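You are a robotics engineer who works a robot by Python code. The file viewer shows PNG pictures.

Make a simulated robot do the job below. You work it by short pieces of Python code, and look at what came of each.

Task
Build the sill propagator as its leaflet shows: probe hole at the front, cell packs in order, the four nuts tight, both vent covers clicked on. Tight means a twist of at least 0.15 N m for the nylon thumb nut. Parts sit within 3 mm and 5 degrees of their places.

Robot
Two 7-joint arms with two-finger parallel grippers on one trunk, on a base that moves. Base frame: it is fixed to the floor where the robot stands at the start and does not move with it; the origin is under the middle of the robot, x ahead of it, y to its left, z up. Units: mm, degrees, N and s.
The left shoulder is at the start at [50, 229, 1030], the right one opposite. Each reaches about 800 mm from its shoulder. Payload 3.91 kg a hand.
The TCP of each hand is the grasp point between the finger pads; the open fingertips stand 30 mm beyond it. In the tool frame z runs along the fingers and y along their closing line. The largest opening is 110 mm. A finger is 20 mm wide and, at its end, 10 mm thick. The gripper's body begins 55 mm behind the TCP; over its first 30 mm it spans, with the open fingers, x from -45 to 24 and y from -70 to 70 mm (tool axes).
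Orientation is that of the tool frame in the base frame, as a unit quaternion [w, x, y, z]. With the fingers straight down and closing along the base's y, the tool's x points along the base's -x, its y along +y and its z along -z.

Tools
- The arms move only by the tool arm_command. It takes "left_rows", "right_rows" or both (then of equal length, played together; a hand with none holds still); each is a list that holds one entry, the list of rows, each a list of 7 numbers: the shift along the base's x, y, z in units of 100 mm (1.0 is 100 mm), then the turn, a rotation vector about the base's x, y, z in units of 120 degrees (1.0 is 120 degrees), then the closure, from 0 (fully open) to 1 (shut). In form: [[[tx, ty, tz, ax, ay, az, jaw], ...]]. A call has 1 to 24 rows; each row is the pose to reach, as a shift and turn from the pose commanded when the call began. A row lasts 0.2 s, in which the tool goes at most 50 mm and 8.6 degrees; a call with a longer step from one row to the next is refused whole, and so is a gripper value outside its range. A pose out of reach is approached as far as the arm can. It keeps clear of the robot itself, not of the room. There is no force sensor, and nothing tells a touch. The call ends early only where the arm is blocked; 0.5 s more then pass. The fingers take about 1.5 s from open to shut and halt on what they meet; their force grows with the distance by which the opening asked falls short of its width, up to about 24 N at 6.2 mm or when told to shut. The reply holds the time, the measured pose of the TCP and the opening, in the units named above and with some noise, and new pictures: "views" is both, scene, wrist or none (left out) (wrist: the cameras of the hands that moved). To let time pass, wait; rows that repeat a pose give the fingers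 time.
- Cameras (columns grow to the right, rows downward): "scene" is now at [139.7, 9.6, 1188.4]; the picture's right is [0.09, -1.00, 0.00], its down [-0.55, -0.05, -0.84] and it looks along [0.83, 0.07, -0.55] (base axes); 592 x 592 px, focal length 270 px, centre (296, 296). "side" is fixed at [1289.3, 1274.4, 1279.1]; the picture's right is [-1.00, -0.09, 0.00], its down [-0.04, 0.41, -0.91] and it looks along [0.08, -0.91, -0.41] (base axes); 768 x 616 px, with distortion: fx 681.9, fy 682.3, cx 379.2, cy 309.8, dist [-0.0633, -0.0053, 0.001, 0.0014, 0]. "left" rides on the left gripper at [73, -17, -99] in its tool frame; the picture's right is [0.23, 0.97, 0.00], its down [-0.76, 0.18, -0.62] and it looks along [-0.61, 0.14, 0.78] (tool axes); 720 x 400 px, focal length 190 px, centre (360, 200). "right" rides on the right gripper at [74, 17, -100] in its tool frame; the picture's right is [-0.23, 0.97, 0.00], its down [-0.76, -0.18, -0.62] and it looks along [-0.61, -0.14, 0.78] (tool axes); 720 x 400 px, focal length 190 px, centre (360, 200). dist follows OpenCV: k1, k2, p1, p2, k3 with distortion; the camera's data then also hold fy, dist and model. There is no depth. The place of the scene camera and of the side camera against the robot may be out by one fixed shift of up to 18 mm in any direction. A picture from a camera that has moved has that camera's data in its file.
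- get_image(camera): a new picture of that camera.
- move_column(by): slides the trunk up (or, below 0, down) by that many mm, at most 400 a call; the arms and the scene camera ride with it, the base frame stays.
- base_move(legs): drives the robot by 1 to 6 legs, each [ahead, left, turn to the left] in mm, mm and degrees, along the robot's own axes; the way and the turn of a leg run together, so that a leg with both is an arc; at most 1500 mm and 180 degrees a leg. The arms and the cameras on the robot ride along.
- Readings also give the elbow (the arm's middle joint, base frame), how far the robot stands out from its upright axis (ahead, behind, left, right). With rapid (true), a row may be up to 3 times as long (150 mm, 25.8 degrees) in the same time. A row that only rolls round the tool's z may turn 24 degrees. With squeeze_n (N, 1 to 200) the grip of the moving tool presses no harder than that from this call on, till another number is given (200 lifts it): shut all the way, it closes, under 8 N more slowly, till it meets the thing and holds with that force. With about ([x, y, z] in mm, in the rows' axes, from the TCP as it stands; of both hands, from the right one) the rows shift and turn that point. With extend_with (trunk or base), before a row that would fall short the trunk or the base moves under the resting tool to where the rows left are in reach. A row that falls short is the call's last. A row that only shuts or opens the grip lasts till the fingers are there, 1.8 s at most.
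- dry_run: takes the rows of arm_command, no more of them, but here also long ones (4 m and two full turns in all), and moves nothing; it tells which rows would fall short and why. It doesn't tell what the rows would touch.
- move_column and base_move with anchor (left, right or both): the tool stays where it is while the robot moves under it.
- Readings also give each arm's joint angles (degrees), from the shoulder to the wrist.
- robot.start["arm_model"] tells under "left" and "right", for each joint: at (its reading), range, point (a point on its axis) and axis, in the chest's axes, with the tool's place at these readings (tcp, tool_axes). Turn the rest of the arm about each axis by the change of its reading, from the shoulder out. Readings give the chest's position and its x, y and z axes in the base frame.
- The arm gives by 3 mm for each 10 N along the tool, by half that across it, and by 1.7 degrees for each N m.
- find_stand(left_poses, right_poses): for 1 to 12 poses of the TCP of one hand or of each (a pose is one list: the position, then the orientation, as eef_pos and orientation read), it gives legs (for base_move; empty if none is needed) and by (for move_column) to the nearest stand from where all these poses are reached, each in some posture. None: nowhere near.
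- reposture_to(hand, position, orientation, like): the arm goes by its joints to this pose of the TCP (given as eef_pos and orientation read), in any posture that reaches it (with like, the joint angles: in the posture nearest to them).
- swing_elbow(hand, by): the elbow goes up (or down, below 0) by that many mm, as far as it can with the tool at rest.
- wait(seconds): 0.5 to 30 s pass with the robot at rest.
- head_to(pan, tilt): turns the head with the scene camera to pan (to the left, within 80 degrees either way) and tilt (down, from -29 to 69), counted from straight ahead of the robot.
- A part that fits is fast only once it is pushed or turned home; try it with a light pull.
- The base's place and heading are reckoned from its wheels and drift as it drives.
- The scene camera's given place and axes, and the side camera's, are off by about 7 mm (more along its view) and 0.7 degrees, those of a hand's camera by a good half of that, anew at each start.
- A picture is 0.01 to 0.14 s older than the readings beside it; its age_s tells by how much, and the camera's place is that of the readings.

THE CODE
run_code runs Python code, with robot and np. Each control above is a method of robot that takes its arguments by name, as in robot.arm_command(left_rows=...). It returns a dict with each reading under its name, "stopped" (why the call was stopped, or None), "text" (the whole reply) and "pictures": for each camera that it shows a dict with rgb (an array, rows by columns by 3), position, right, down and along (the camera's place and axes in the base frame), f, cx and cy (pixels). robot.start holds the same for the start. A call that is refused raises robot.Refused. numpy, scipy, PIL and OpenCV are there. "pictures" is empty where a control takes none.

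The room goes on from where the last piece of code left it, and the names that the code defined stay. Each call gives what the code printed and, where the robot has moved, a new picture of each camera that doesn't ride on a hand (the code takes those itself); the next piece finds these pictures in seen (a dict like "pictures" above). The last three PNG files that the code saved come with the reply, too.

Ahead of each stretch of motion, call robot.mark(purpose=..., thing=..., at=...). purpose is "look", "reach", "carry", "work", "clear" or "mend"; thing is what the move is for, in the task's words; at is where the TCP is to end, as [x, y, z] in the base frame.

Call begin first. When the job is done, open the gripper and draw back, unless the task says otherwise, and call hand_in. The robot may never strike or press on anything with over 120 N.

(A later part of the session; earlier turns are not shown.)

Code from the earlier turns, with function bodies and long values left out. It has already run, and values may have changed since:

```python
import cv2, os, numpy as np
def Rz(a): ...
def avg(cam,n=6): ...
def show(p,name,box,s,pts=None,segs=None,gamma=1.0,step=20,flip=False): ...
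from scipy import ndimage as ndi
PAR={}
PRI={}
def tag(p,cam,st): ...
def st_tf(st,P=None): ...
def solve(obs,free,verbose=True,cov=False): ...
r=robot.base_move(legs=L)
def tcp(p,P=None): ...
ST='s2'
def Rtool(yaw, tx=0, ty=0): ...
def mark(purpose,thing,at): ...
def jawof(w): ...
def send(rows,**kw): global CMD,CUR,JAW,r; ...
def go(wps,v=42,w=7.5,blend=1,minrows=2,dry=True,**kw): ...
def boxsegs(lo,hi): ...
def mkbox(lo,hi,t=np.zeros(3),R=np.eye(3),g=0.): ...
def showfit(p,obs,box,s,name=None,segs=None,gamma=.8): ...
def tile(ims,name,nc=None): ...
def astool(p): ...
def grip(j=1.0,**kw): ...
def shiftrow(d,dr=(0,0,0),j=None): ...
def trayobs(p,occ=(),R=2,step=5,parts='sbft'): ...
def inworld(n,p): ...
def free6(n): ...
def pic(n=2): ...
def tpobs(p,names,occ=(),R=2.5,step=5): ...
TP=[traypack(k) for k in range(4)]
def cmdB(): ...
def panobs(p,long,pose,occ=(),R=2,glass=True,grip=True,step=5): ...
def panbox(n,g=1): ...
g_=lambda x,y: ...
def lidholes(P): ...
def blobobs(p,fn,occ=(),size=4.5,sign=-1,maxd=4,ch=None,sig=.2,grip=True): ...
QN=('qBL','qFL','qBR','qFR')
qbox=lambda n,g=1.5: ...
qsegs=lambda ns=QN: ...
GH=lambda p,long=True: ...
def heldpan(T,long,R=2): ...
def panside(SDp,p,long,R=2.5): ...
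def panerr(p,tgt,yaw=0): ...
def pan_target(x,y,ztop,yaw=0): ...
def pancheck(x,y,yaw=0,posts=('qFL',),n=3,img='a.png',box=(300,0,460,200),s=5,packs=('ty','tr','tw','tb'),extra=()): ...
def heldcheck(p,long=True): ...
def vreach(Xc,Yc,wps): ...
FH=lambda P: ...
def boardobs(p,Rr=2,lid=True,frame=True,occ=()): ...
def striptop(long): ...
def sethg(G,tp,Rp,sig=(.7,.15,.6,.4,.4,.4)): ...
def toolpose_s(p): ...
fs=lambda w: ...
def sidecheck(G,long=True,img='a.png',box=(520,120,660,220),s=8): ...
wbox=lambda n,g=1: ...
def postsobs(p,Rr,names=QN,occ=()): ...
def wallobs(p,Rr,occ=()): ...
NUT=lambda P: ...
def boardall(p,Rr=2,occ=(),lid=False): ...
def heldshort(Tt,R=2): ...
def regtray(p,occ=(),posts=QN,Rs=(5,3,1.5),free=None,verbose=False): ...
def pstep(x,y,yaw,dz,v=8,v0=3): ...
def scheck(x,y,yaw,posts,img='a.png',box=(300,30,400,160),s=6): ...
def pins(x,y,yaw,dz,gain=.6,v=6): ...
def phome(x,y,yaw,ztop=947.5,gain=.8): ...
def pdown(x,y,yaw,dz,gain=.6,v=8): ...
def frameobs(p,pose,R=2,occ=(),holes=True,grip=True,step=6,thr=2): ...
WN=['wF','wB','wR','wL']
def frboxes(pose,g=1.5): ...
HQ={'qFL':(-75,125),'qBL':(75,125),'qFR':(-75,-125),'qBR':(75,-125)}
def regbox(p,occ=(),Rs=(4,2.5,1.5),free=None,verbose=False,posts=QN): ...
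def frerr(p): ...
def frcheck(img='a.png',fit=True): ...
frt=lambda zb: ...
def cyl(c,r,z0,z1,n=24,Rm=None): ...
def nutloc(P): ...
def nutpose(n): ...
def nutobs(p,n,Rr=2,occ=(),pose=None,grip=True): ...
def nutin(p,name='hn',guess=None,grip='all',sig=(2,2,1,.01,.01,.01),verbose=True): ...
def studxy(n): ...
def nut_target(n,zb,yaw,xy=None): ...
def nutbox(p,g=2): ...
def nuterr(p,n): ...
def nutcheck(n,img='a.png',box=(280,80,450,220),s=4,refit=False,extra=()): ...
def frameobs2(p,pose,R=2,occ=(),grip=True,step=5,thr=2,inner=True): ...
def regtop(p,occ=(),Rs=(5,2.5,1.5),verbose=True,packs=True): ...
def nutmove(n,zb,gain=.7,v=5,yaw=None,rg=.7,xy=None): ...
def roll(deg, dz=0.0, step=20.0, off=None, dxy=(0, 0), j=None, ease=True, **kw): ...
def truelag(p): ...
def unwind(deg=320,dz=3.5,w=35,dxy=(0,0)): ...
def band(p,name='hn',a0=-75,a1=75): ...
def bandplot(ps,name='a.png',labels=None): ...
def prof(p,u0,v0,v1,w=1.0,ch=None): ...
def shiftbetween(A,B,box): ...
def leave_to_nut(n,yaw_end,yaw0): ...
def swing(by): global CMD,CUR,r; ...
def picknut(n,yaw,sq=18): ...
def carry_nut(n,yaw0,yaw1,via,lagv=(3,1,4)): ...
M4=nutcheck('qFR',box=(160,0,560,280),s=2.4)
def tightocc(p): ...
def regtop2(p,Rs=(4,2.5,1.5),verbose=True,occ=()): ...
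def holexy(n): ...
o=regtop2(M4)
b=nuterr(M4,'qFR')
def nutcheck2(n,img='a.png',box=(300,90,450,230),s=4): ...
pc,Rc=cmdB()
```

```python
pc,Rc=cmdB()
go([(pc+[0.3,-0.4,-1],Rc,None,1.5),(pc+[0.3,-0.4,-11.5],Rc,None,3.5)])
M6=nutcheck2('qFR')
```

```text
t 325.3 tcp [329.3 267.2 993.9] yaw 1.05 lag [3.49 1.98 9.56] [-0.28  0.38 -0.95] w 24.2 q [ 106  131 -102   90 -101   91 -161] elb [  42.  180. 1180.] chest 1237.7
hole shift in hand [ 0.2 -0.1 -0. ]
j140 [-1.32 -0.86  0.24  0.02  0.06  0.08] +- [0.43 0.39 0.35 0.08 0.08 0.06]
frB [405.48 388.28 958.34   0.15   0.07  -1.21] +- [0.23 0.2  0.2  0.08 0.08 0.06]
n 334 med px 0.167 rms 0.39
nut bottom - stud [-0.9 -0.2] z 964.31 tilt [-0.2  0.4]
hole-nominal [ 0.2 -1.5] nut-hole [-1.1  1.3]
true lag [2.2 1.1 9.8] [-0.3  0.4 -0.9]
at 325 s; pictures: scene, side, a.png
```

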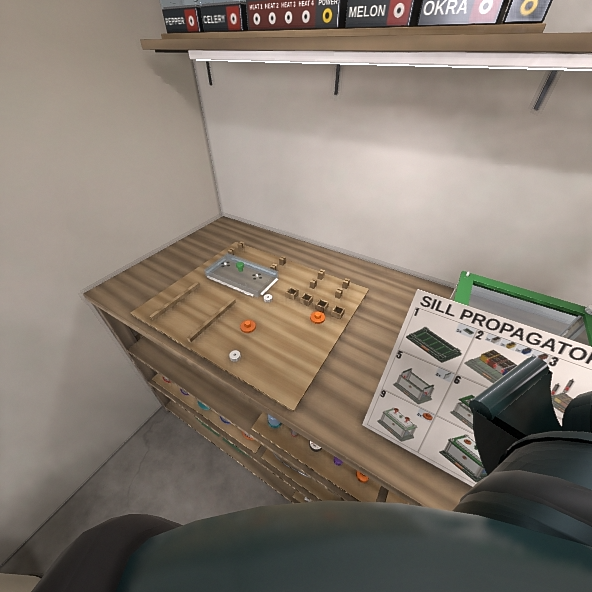

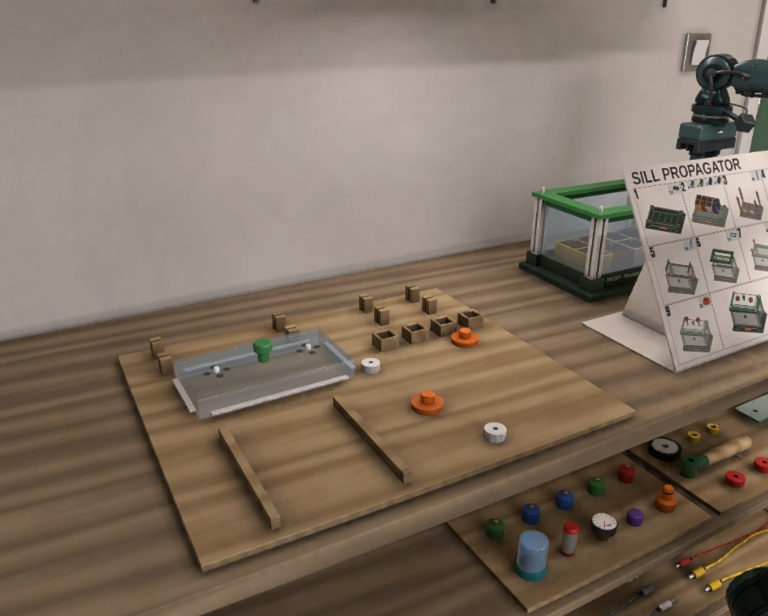

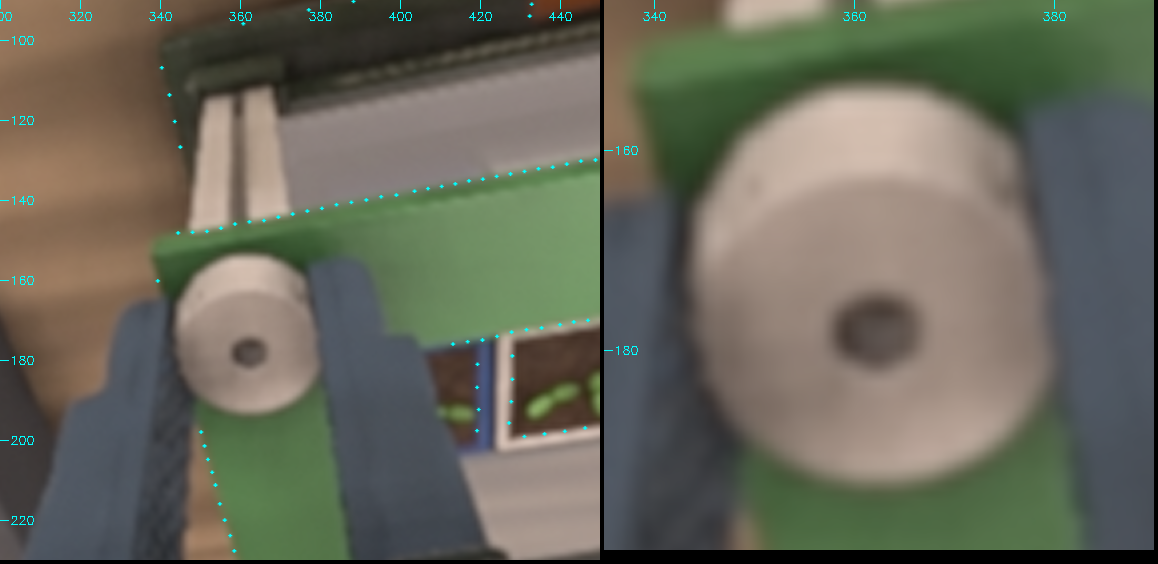

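```python
mark('work','thumb nut',tcp(M6)[0]-[0,0,4])
roll(326,dz=0,step=22.5)
M7=nutcheck2('qFR',img=None); M7b=pic(6)
unwind(326,3.8)
M8=pic(6); Tp,oh=nutin(M8,guess=[0,0,19])
o=regtop2(M8); b=nuterr(M8,'qFR'); truelag(M8)
tile([show(p,None,(335,140,390,200),8,gamma=.8) for p in (M6,M7b,M8)],'a.png',4)
```

```text
t 328.9 tcp [328.8 267.3 991.1] yaw 35.71 lag [3.25 1.58 6.79] [-0.85  0.13 -0.29] w 24.0 q [ 118  133 -103   91 -109   99  163] elb [  43.  191. 1144.] chest 1239.9
hole shift in hand [-0.3  0.5  0. ]
j141 [-1.28  0.41 -0.23 -0.    0.15 -0.13] +- [0.58 0.53 0.44 0.1  0.11 0.06]
frB [404.88 389.13 957.49   0.02  -0.02  -1.39] +- [0.35 0.35 0.28 0.1  0.1  0.09]
n 134 med px 0.333 rms 0.467
nut bottom - stud [-1.   0.3] z 961.08 tilt [-0.8  0.3]
hole-nominal [-0.8 -0.4] nut-hole [-0.2  0.7]
true lag [2.  2.  6.6] [-0.8  0.3 -0.4]
t 332.9 tcp [328.5 267.1 991.1] yaw 1.27 lag [2.95 1.43 2.99] [-0.64  0.74 -0.74] w 35.3 q [  98  130 -102   90  -95   85 -160] elb [  46.  179. 1213.] chest 1242.1
hn [ 0.78  0.72 17.5  -0.   -0.    0.  ] +- [0.19 0.07 0.32 0.01 0.01 0.01]
n 62 med px 0.135 rms 0.24
j143 [-1.05 -1.81  1.59  0.07 -0.05  0.11] +- [0.42 0.39 0.35 0.08 0.08 0.05]
frB [405.44 388.32 958.27   0.09   0.03  -1.19] +- [0.22 0.19 0.2  0.08 0.08 0.06]
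n 333 med px 0.176 rms 0.38
nut bottom - stud [-1.3 -0.6] z 963.61 tilt [-0.6  0.7]
true lag [ 1.9 -0.4  4.6] [-0.6  0.7 -0.6]
at 333 s; pictures: scene, side, a.png
```

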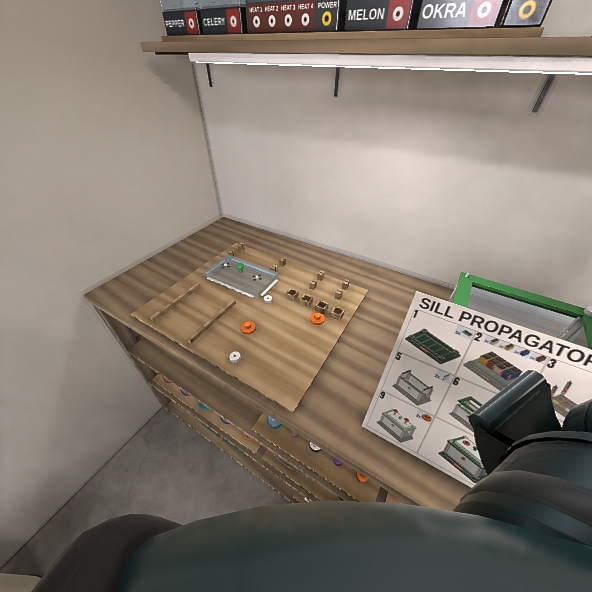

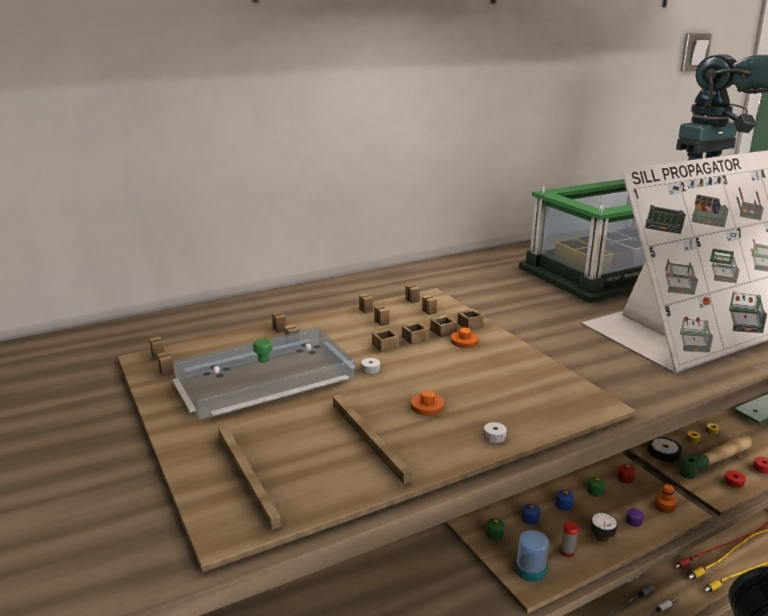

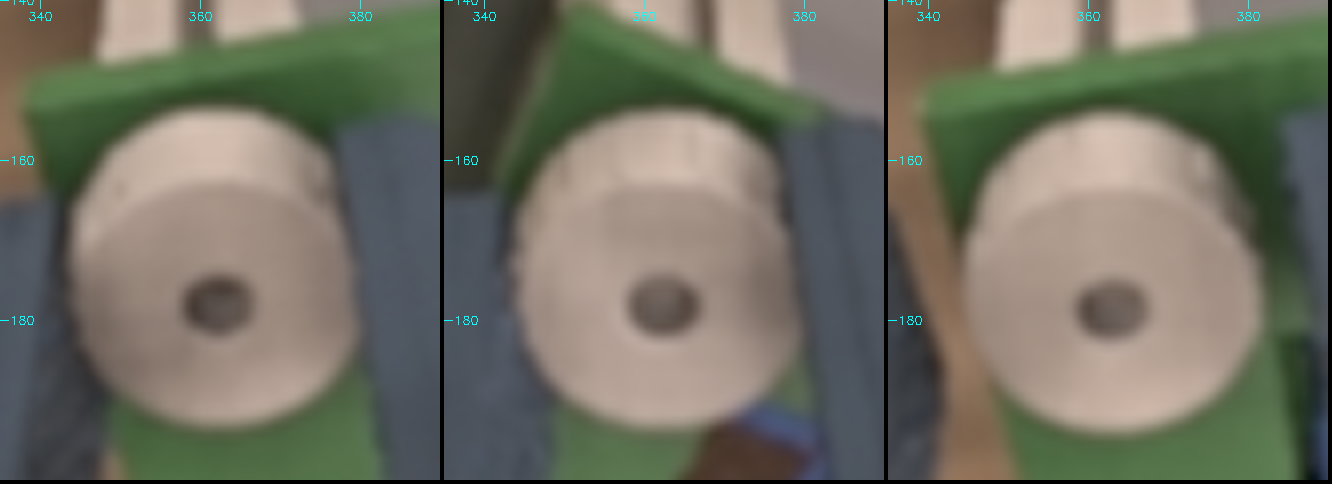

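```python
def stroke(deg=326,sq=18,dz=-0.9):
    grip(1.0,squeeze_n=sq); a=pic(4)
    roll(deg,dz=dz,off=(0,0),step=22.5); b=pic(4); return a,b
def back(deg=326,dz=0.9):
    unwind(deg,dz); p=pic(4); nutin(p,guess=[0,0,19]); return p
FRp=[M6,M7b,M8]
for k in range(2):
    FRp+=stroke()
    el=(st_tf(ST)[0]@r['right_elbow']+st_tf(ST)[1]); assert el[2]>1120
    FRp.append(back())
    assert np.abs(PAR['hn'][:2]).max()<3
tile([show(p,None,(335,140,390,200),6,gamma=.8) for p in FRp[2:]],'a.png',4)
```

```text
t 333.6 tcp [328.1 268.3 991.4] yaw 1.6 lag [2.52 2.56 3.29] [-0.44  0.62 -0.4 ] w 24.9 q [  98  130 -102   90  -95   85 -160] elb [  43.  180. 1215.] chest 1242.0
t 337.4 tcp [328.4 266.6 990.8] yaw 35.25 lag [2.76 0.85 3.56] [-0.68  0.22 -0.75] w 24.8 q [ 118  133 -103   91 -109   98  163] elb [  42.  193. 1146.] chest 1240.5
t 341.8 tcp [329.4 267.3 992.1] yaw 1.47 lag [3.8  1.6  3.99] [-0.4   0.3  -0.53] w 35.2 q [  96  130 -101   91  -94   85 -160] elb [  44.  179. 1212.] chest 1238.2
hn [ 1.21 -0.53 19.   -0.    0.    0.  ] +- [0.19 0.07 0.33 0.01 0.01 0.01]
n 62 med px 0.134 rms 0.256
t 342.7 tcp [329.4 267.2 992.2] yaw 1.53 lag [3.79 1.49 4.08] [-0.39  0.31 -0.47] w 25.3 q [  96  130 -101   91  -94   85 -160] elb [  44.  179. 1212.] chest 1238.3
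t 346.9 tcp [328.8 267.6 992. ] yaw 35.37 lag [3.24 1.9  4.81] [-0.92  0.42 -0.64] w 25.3 q [ 116  133 -103   91 -108   98  164] elb [  42.  189. 1146.] chest 1238.7
t 351.2 tcp [329.6 267.2 991.3] yaw 1.61 lag [4.04 1.46 3.16] [-0.37  0.32 -0.39] w 35.2 q [  97  130 -102   90  -95   85 -160] elb [  46.  182. 1215.] chest 1240.4
hn [ 1.82 -0.27 19.56 -0.    0.    0.  ] +- [0.19 0.07 0.32 0.01 0.01 0.01]
n 62 med px 0.115 rms 0.223
at 351 s; pictures: scene, side, a.png
```

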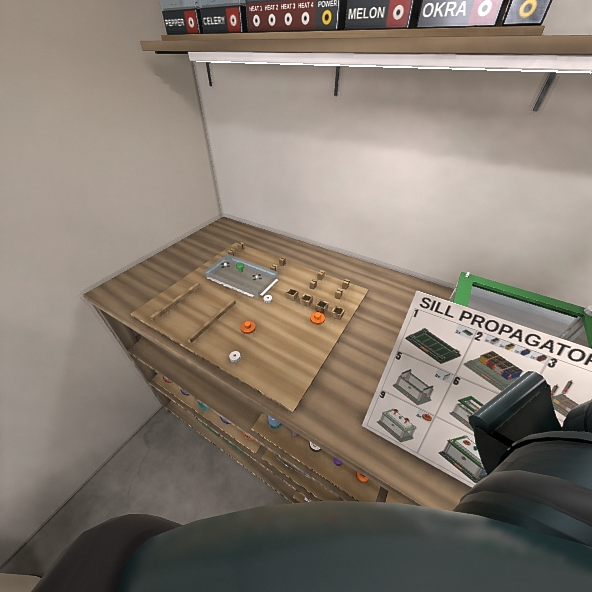

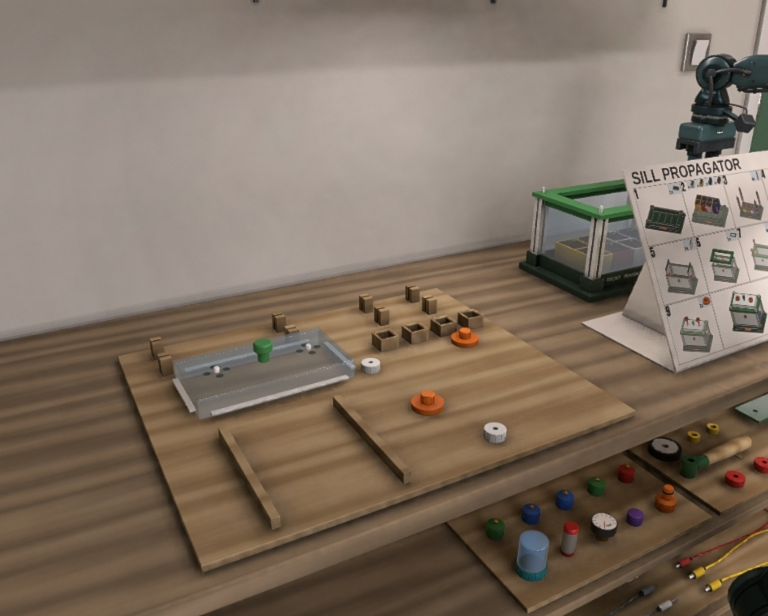

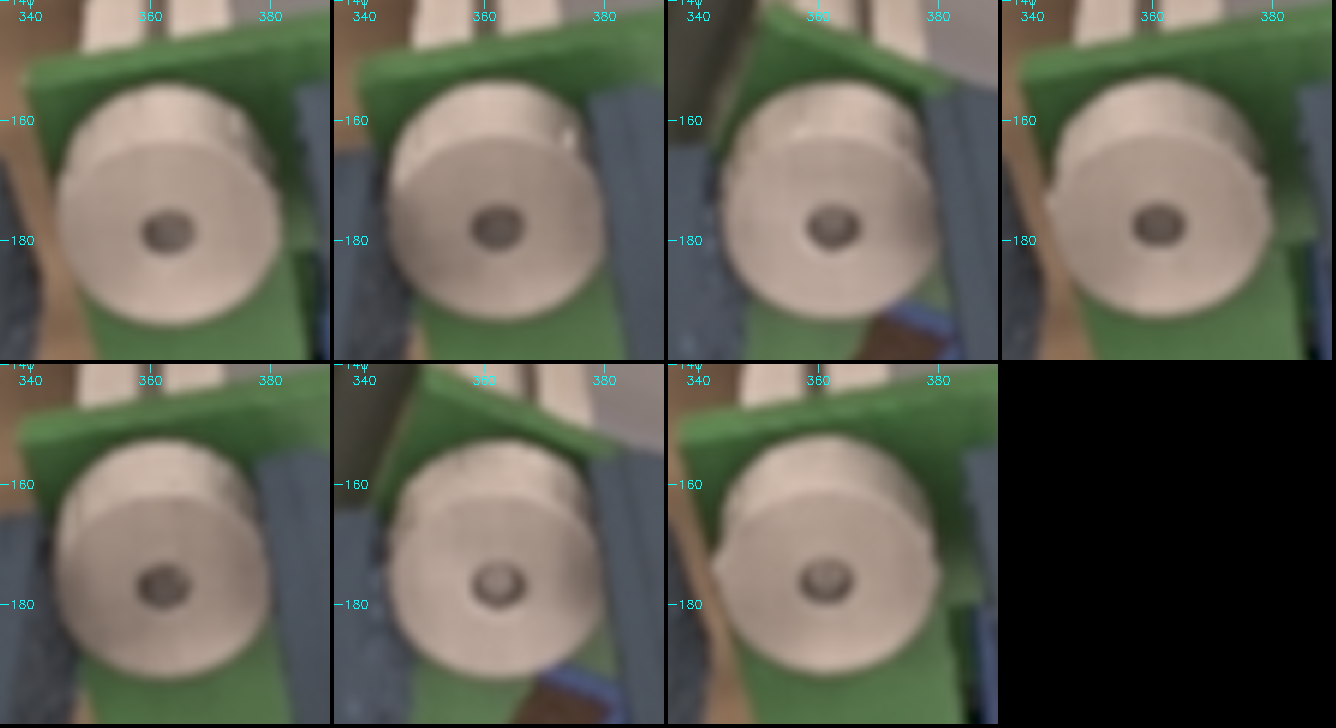

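```python
def regrip(sq=18):
    x=PAR['hn'][0]
    if abs(x)>1.3:
        pc,Rc=cmdB(); d=Rc@np.array([x*.45,0,0]); d[2]=0
        send([shiftrow(d,j=jawof(29))]+[shiftrow(d,j=1.0)]*3,squeeze_n=sq)
    else: grip(1.0,squeeze_n=sq)
    return pic(6)
a=regrip(); roll(326,dz=-0.9,off=(0,0),step=22.5); b=pic(6); c_=back(326,0.5); FRp+=[a,b,c_]
tile([show(p,None,(335,140,390,200),8,gamma=.8) for p in (a,b,c_)],'a.png',4)
```

```text
t 352.8 tcp [328.  267.5 992.6] yaw 1.63 lag [3.25 1.83 4.43] [-0.57  0.54 -0.38] w 23.9 q [  97  130 -101   91  -95   85 -160] elb [  46.  177. 1214.] chest 1240.4
t 356.5 tcp [328.3 267.8 991.2] yaw 35.36 lag [3.54 2.07 3.95] [-0.77  0.19 -0.64] w 23.8 q [ 117  133 -103   91 -109   98  163] elb [  41.  191. 1150.] chest 1240.5
t 360.8 tcp [328.2 266.3 990.8] yaw 1.43 lag [3.37 0.6  3.12] [-0.37  0.35 -0.58] w 34.9 q [  97  130 -102   90  -95   84 -160] elb [  41.  179. 1215.] chest 1240.6
hn [ 0.75  0.9  19.28 -0.    0.   -0.  ] +- [0.19 0.07 0.32 0.01 0.01 0.01]
n 62 med px 0.104 rms 0.212
at 361 s; pictures: scene, side, a.png
```

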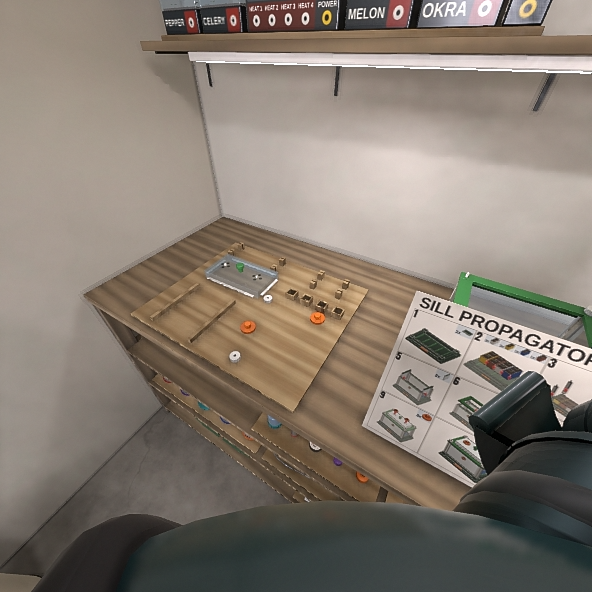

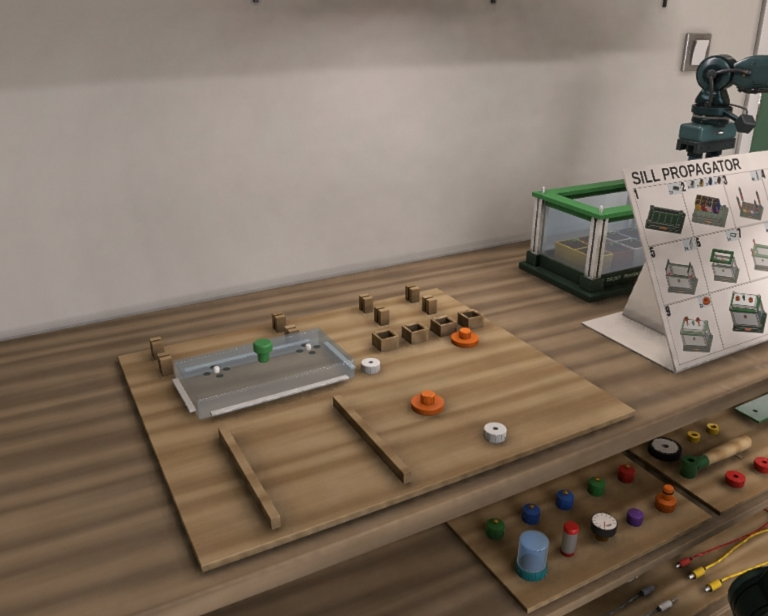

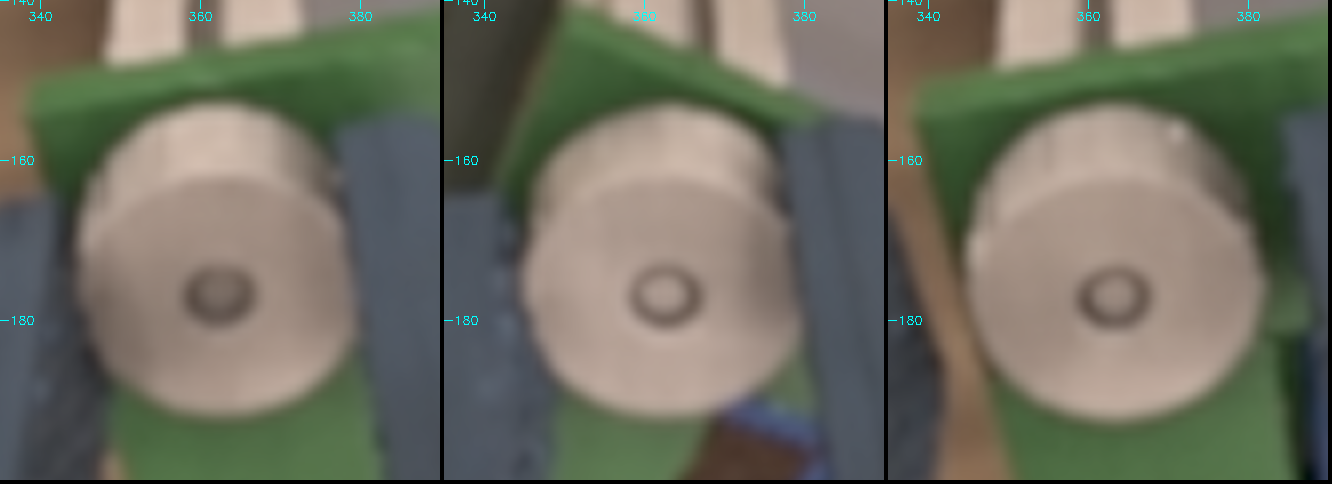

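```python
a=regrip()
roll(195,dz=-0.4,off=(0,0),step=20); b=pic(8); o=regtop2(b); truelag(b)
PAR['hn'][1]=0
bandplot([a,b],'a.png')
tile([show(p,None,(335,140,390,200),8,gamma=.8) for p in (a,b)],'b.png',4)
```

```text
t 361.6 tcp [328.2 266.4 990.8] yaw 1.43 lag [3.44 0.69 3.03] [-0.37  0.34 -0.57] w 24.0 q [  97  130 -102   90  -95   84 -160] elb [  41.  179. 1215.] chest 1240.6
t 364.3 tcp [328.9 265.5 989.6] yaw 166.6 lag [ 4.14 -0.23  2.3 ] [ 0.04 -0.68 -0.4 ] w 24.5 q [ 106  132 -102   91 -101   89   34] elb [  39.  181. 1185.] chest 1242.0
j154 [ 1.45 -0.45 -0.21  0.18  0.18  0.28] +- [0.32 0.2  0.18 0.05 0.07 0.04]
frB [405.52 387.93 957.88   0.16  -0.05  -1.16] +- [0.13 0.12 0.11 0.05 0.07 0.04]
n 513 med px 0.199 rms 0.371
true lag [ 5.6 -0.7  2.1] [ 0.2 -0.5 -0.1]
at 364 s; pictures: scene, side, a.png, b.png
```

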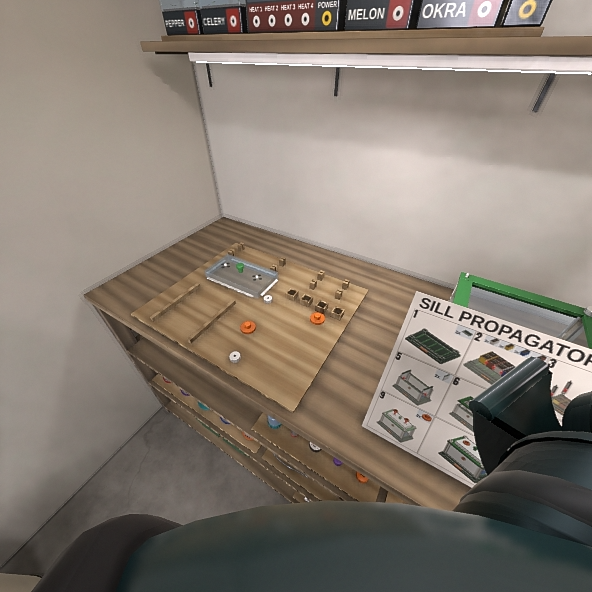

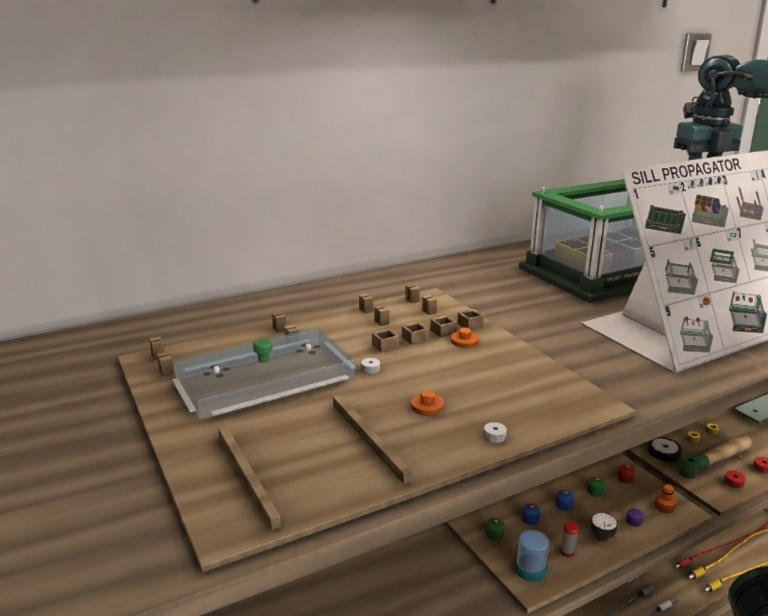

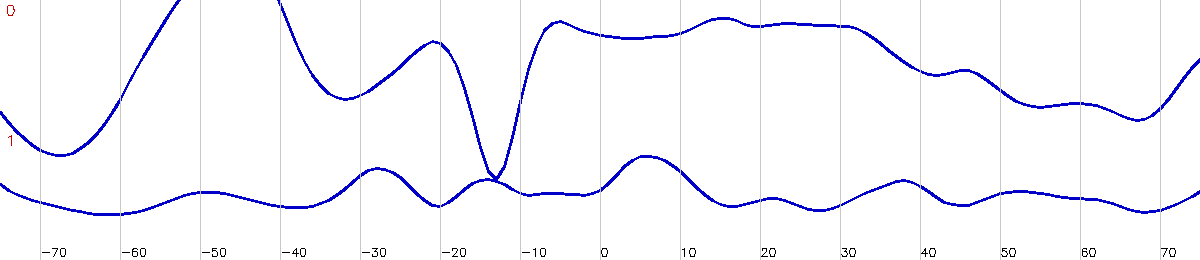

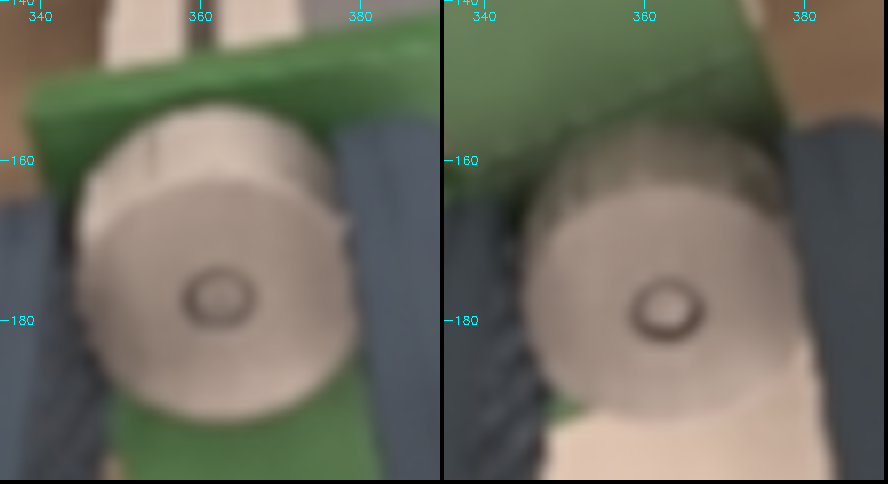

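```python
roll(14,dz=0,off=(0,0),step=7); c_=pic(8); o=regtop2(c_); truelag(c_)
bandplot([b,c_],'a.png')
def enh(p,box=(340,148,385,172),s=14):
    im=show(p,None,box,s,step=1000).astype(np.float32).mean(2); return np.dstack([np.clip(128+14*(im-ndi.gaussian_filter(im,(3,28))),0,255).astype(np.uint8)]*3)
tile([enh(p) for p in (b,c_)]+[show(p,None,(340,148,385,172),14,gamma=.7) for p in (b,c_)],'b.png',2)
```

```text
t 365.3 tcp [328.6 266.4 990.6] yaw 152.81 lag [3.8  0.68 3.26] [ 0.03 -0.44 -0.19] w 23.9 q [ 106  132 -102   91 -101   89   48] elb [  39.  180. 1186.] chest 1241.9
j155 [-0.1  -1.03 -0.29 -0.06 -0.14  0.15] +- [0.37 0.24 0.2  0.05 0.08 0.05]
frB [405.26 387.94 958.23   0.1    0.19  -1.28] +- [0.14 0.14 0.13 0.06 0.08 0.05]
n 495 med px 0.244 rms 0.423
true lag [ 3.7 -0.3  3. ] [-0.  -0.6 -0. ]
at 365 s; pictures: scene, side, a.png, b.png
```

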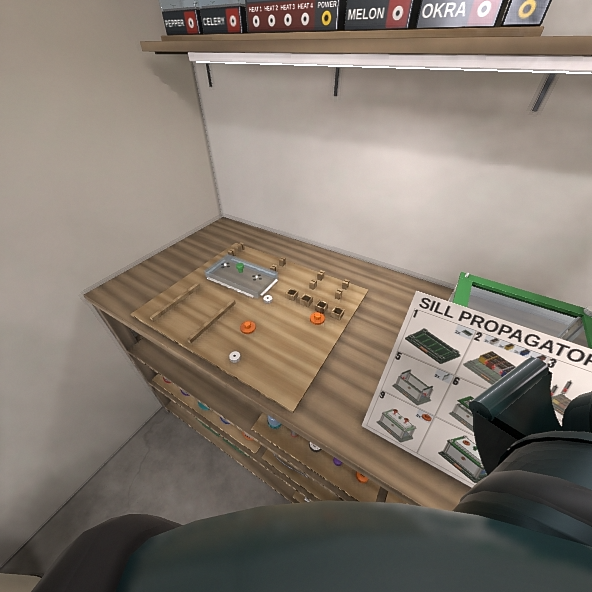

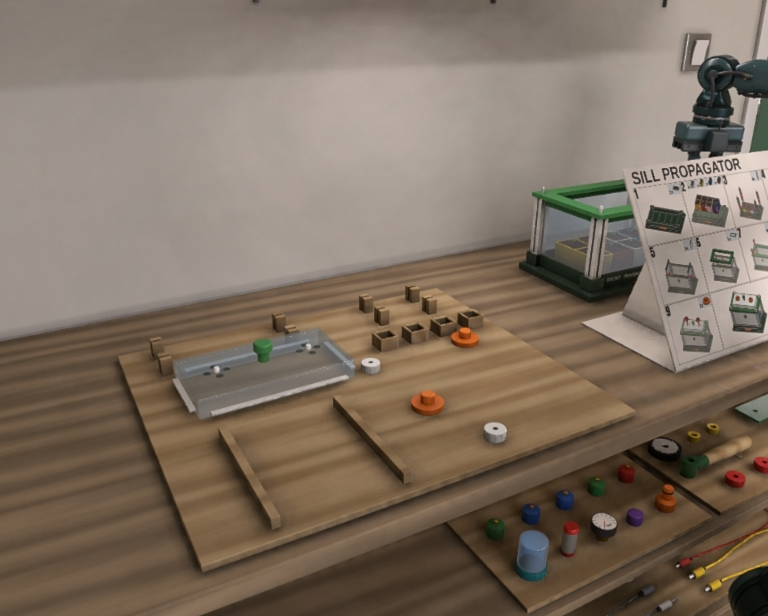

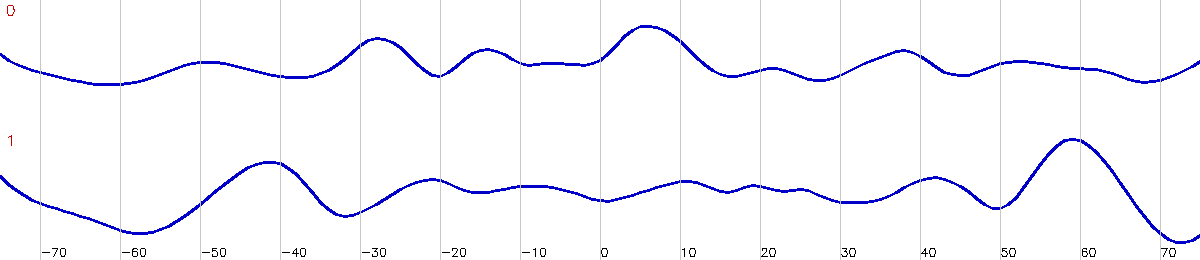

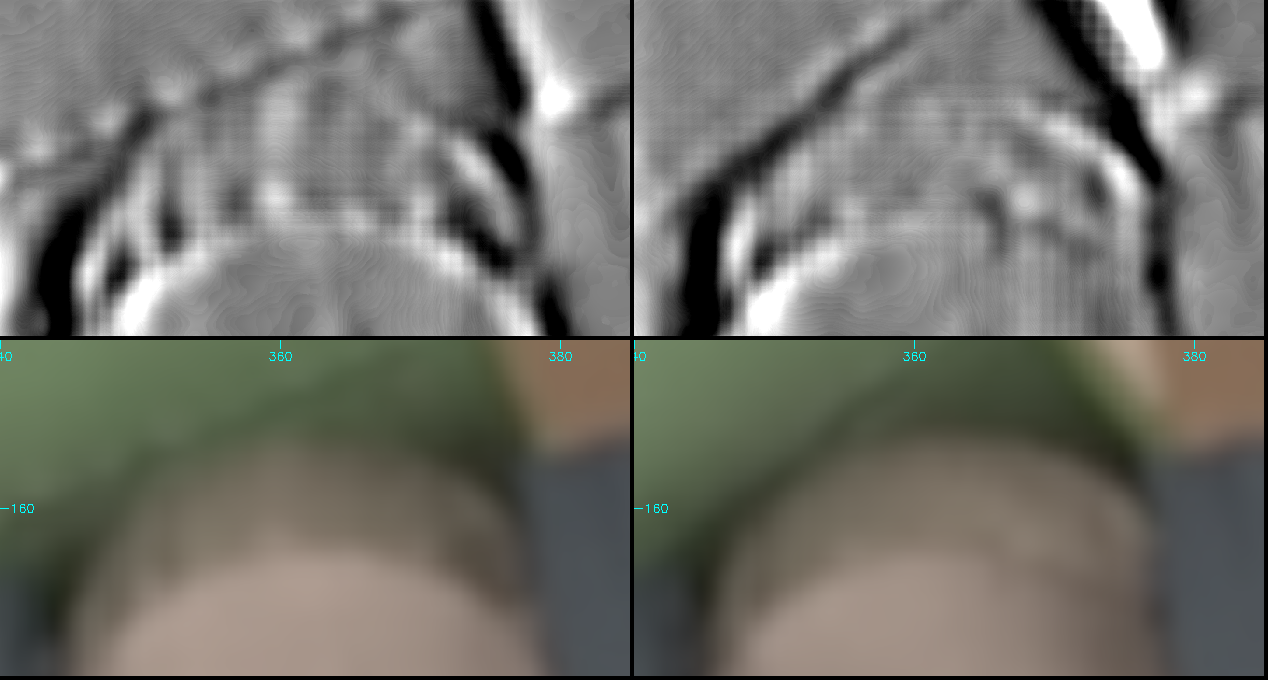

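```python
pc,Rc,ph,Rh,Y=leave_to_nut('n3',-95,-207.2)
go([(pc+[0,0,24],Rc,None,24),(pc+[15,45,48],Y(.08),None),([355,560,1035],Y(.45),None),([290,770,1005],Y(.72),None),([90,925,915],Y(.97),None),(ph,Rh,jawof(40),30)],v=47,w=8.2)
M1=pic(3)
NN=['n3','n4']
for Rr in (4,1.5):
    o=sum([nutobs(M1,n,Rr) for n in NN],[]); solve(o,[M1['jit']],verbose=(Rr<2))
print(tcp(M1)[0],PAR['n3']); truelag(M1)
showfit(M1,o,(200,0,720,280),2.6,'a.png');
```

```text
t 365.8 tcp [327.2 266.5 991.4] yaw 152.39 lag [2.43 0.81 4.07] [ 0.18 -0.96 -0.61] w 37.5 q [ 106  132 -102   92 -101   89   48] elb [  38.  180. 1186.] chest 1241.9
t 370.9 tcp [ 64.4 946.  866.8] yaw -95.53 lag [7.89 1.28 2.82] [ 0.37  0.43 -0.53] w 39.5 q [  80   18 -110   65  -89   65   24] elb [ 134.  677. 1180.] chest 1238.1
j156 [-1.06 -0.01 -1.45  0.02  0.   -0.02] +- [0.42 0.46 0.56 0.14 0.14 0.15]
n 42 med px 0.145 rms 0.435
[ 63.4 946.  865.4] [ 59.5 945.7 820.5]
true lag [6.8 1.3 1.4] [ 0.4  0.4 -0.6]
at 371 s; pictures: scene, side, a.png
```

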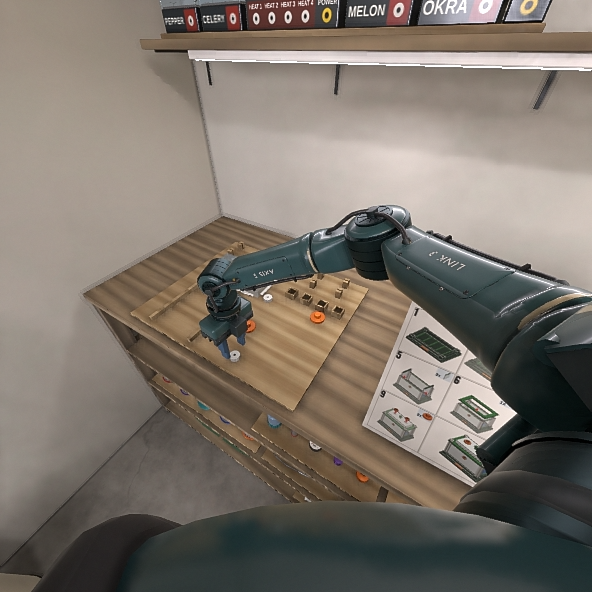

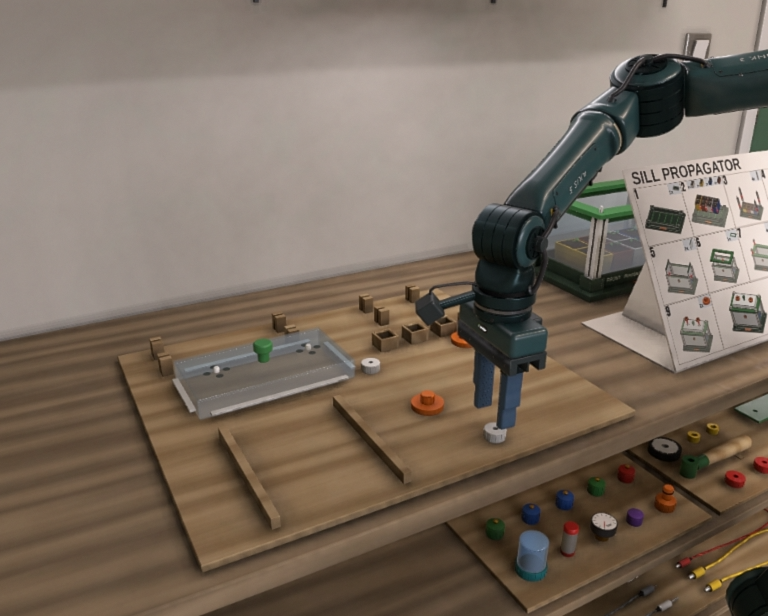

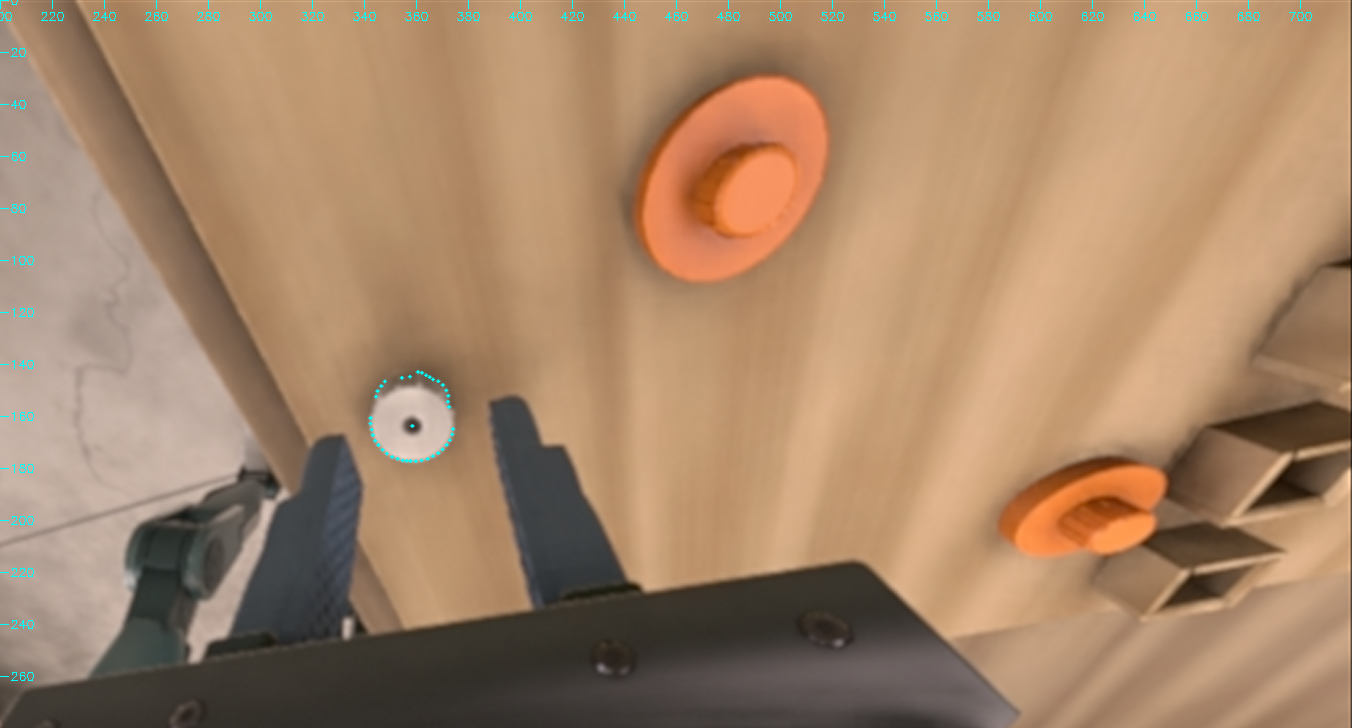

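```python
VP1=M1
M3=picknut('n3',-95)
```

```text
t 371.9 tcp [ 57.6 946.4 842.4] yaw -95.12 lag [3.95 1.88 3.51] [ 0.5   0.62 -0.67] w 34.5 q [  78   16 -110   62  -90   64   23] elb [ 126.  682. 1165.] chest 1238.1
hn [-0.1   2.28 21.2   0.   -0.    0.  ] +- [0.24 0.07 0.37 0.01 0.01 0.01]
n 57 med px 0.155 rms 0.422
t 372.9 tcp [ 57.3 945.8 844.1] yaw -95.14 lag [3.62 1.35 5.15] [ 0.6   0.27 -0.68] w 24.9 q [  78   16 -110   62  -90   64   24] elb [ 126.  685. 1166.] chest 1238.1
hn [-0.41  0.15 21.39 -0.   -0.    0.  ] +- [0.22 0.09 0.35 0.01 0.01 0.01]
n 38 med px 0.119 rms 0.428
at 373 s; pictures: scene, side, a.png
```

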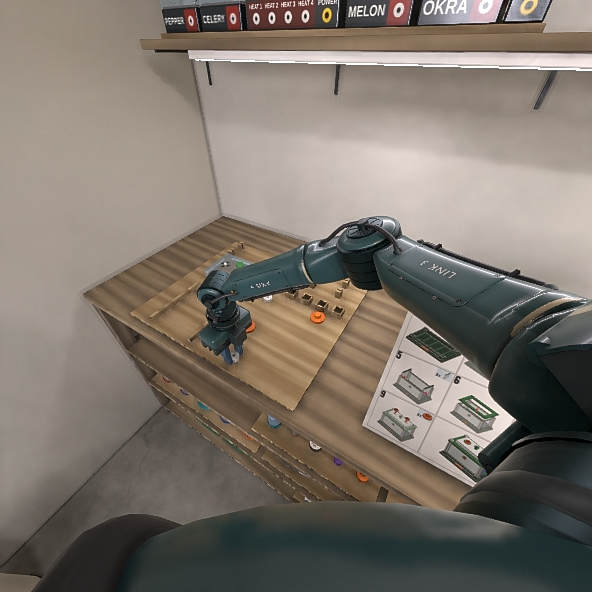

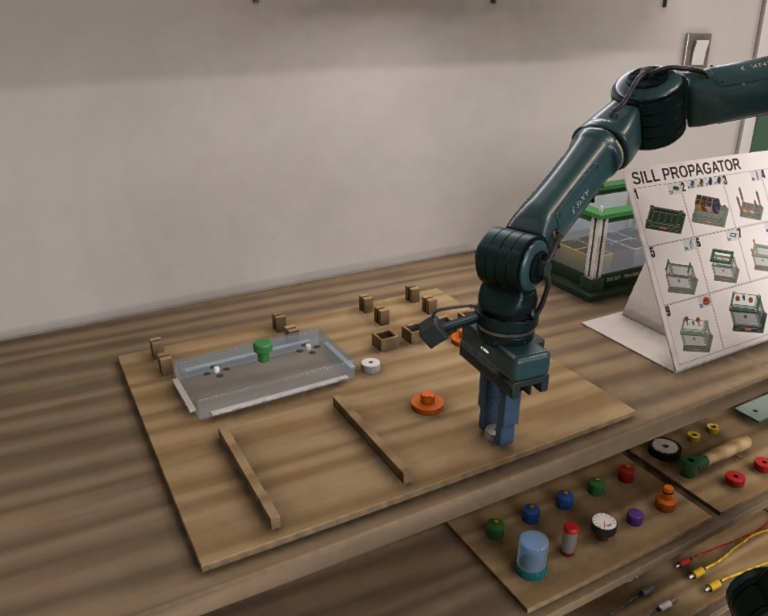

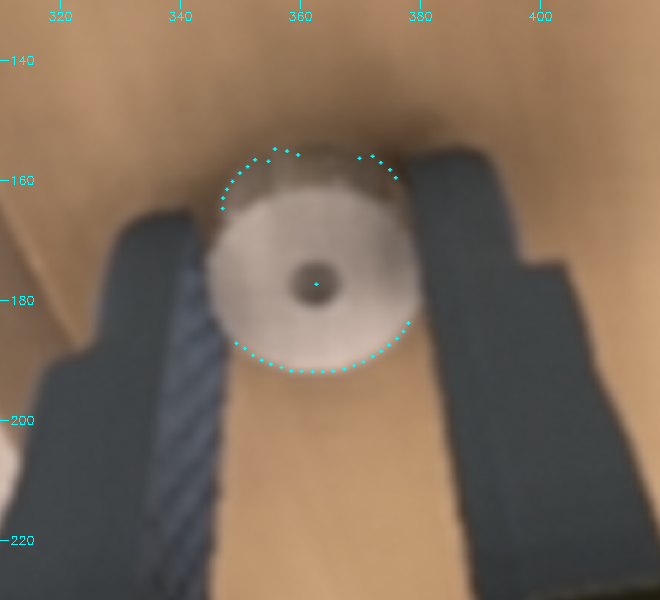

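```python
PAR['hn'][1]=0
carry_nut('qBL',-95,12,[(130,900,950),(330,740,1025)],lagv=(4,1,4))
M4=nutcheck2('qBL',box=(200,0,560,240),s=2.4)
SM=tag(avg('side',8),'side',None); show(SM,'b.png',(525,160,565,205),16,gamma=.7);
```

```text
t 377.0 tcp [ 481.5  513.3 1007.9] yaw 11.26 lag [3.33 1.04 0.91] [-0.5   0.24 -0.74] w 24.9 q [  93   79 -104   51  -83   82 -160] elb [ 218.  377. 1241.] chest 1241.3
["right joints allow a turn about the tool's z of: [330.0, -10.0]"]
hole shift in hand [0.3 0.2 0. ]
j159 [-1.54  0.43  0.28 -0.17 -0.32  0.31] +- [0.37 0.24 0.31 0.07 0.08 0.03]
frB [405.17 389.09 958.06   0.04   0.15  -0.93] +- [0.14 0.11 0.18 0.07 0.08 0.05]
n 449 med px 0.314 rms 0.407
nut bottom - stud [-2.2  0.1] z 975.2 tilt [-0.7 -0.1]
hole-nominal [-0.4 -0.5] nut-hole [-1.8  0.6]
true lag [1.8 1.5 1.2] [-0.7 -0.1 -0.4]
at 377 s; pictures: scene, side, a.png, b.png
```

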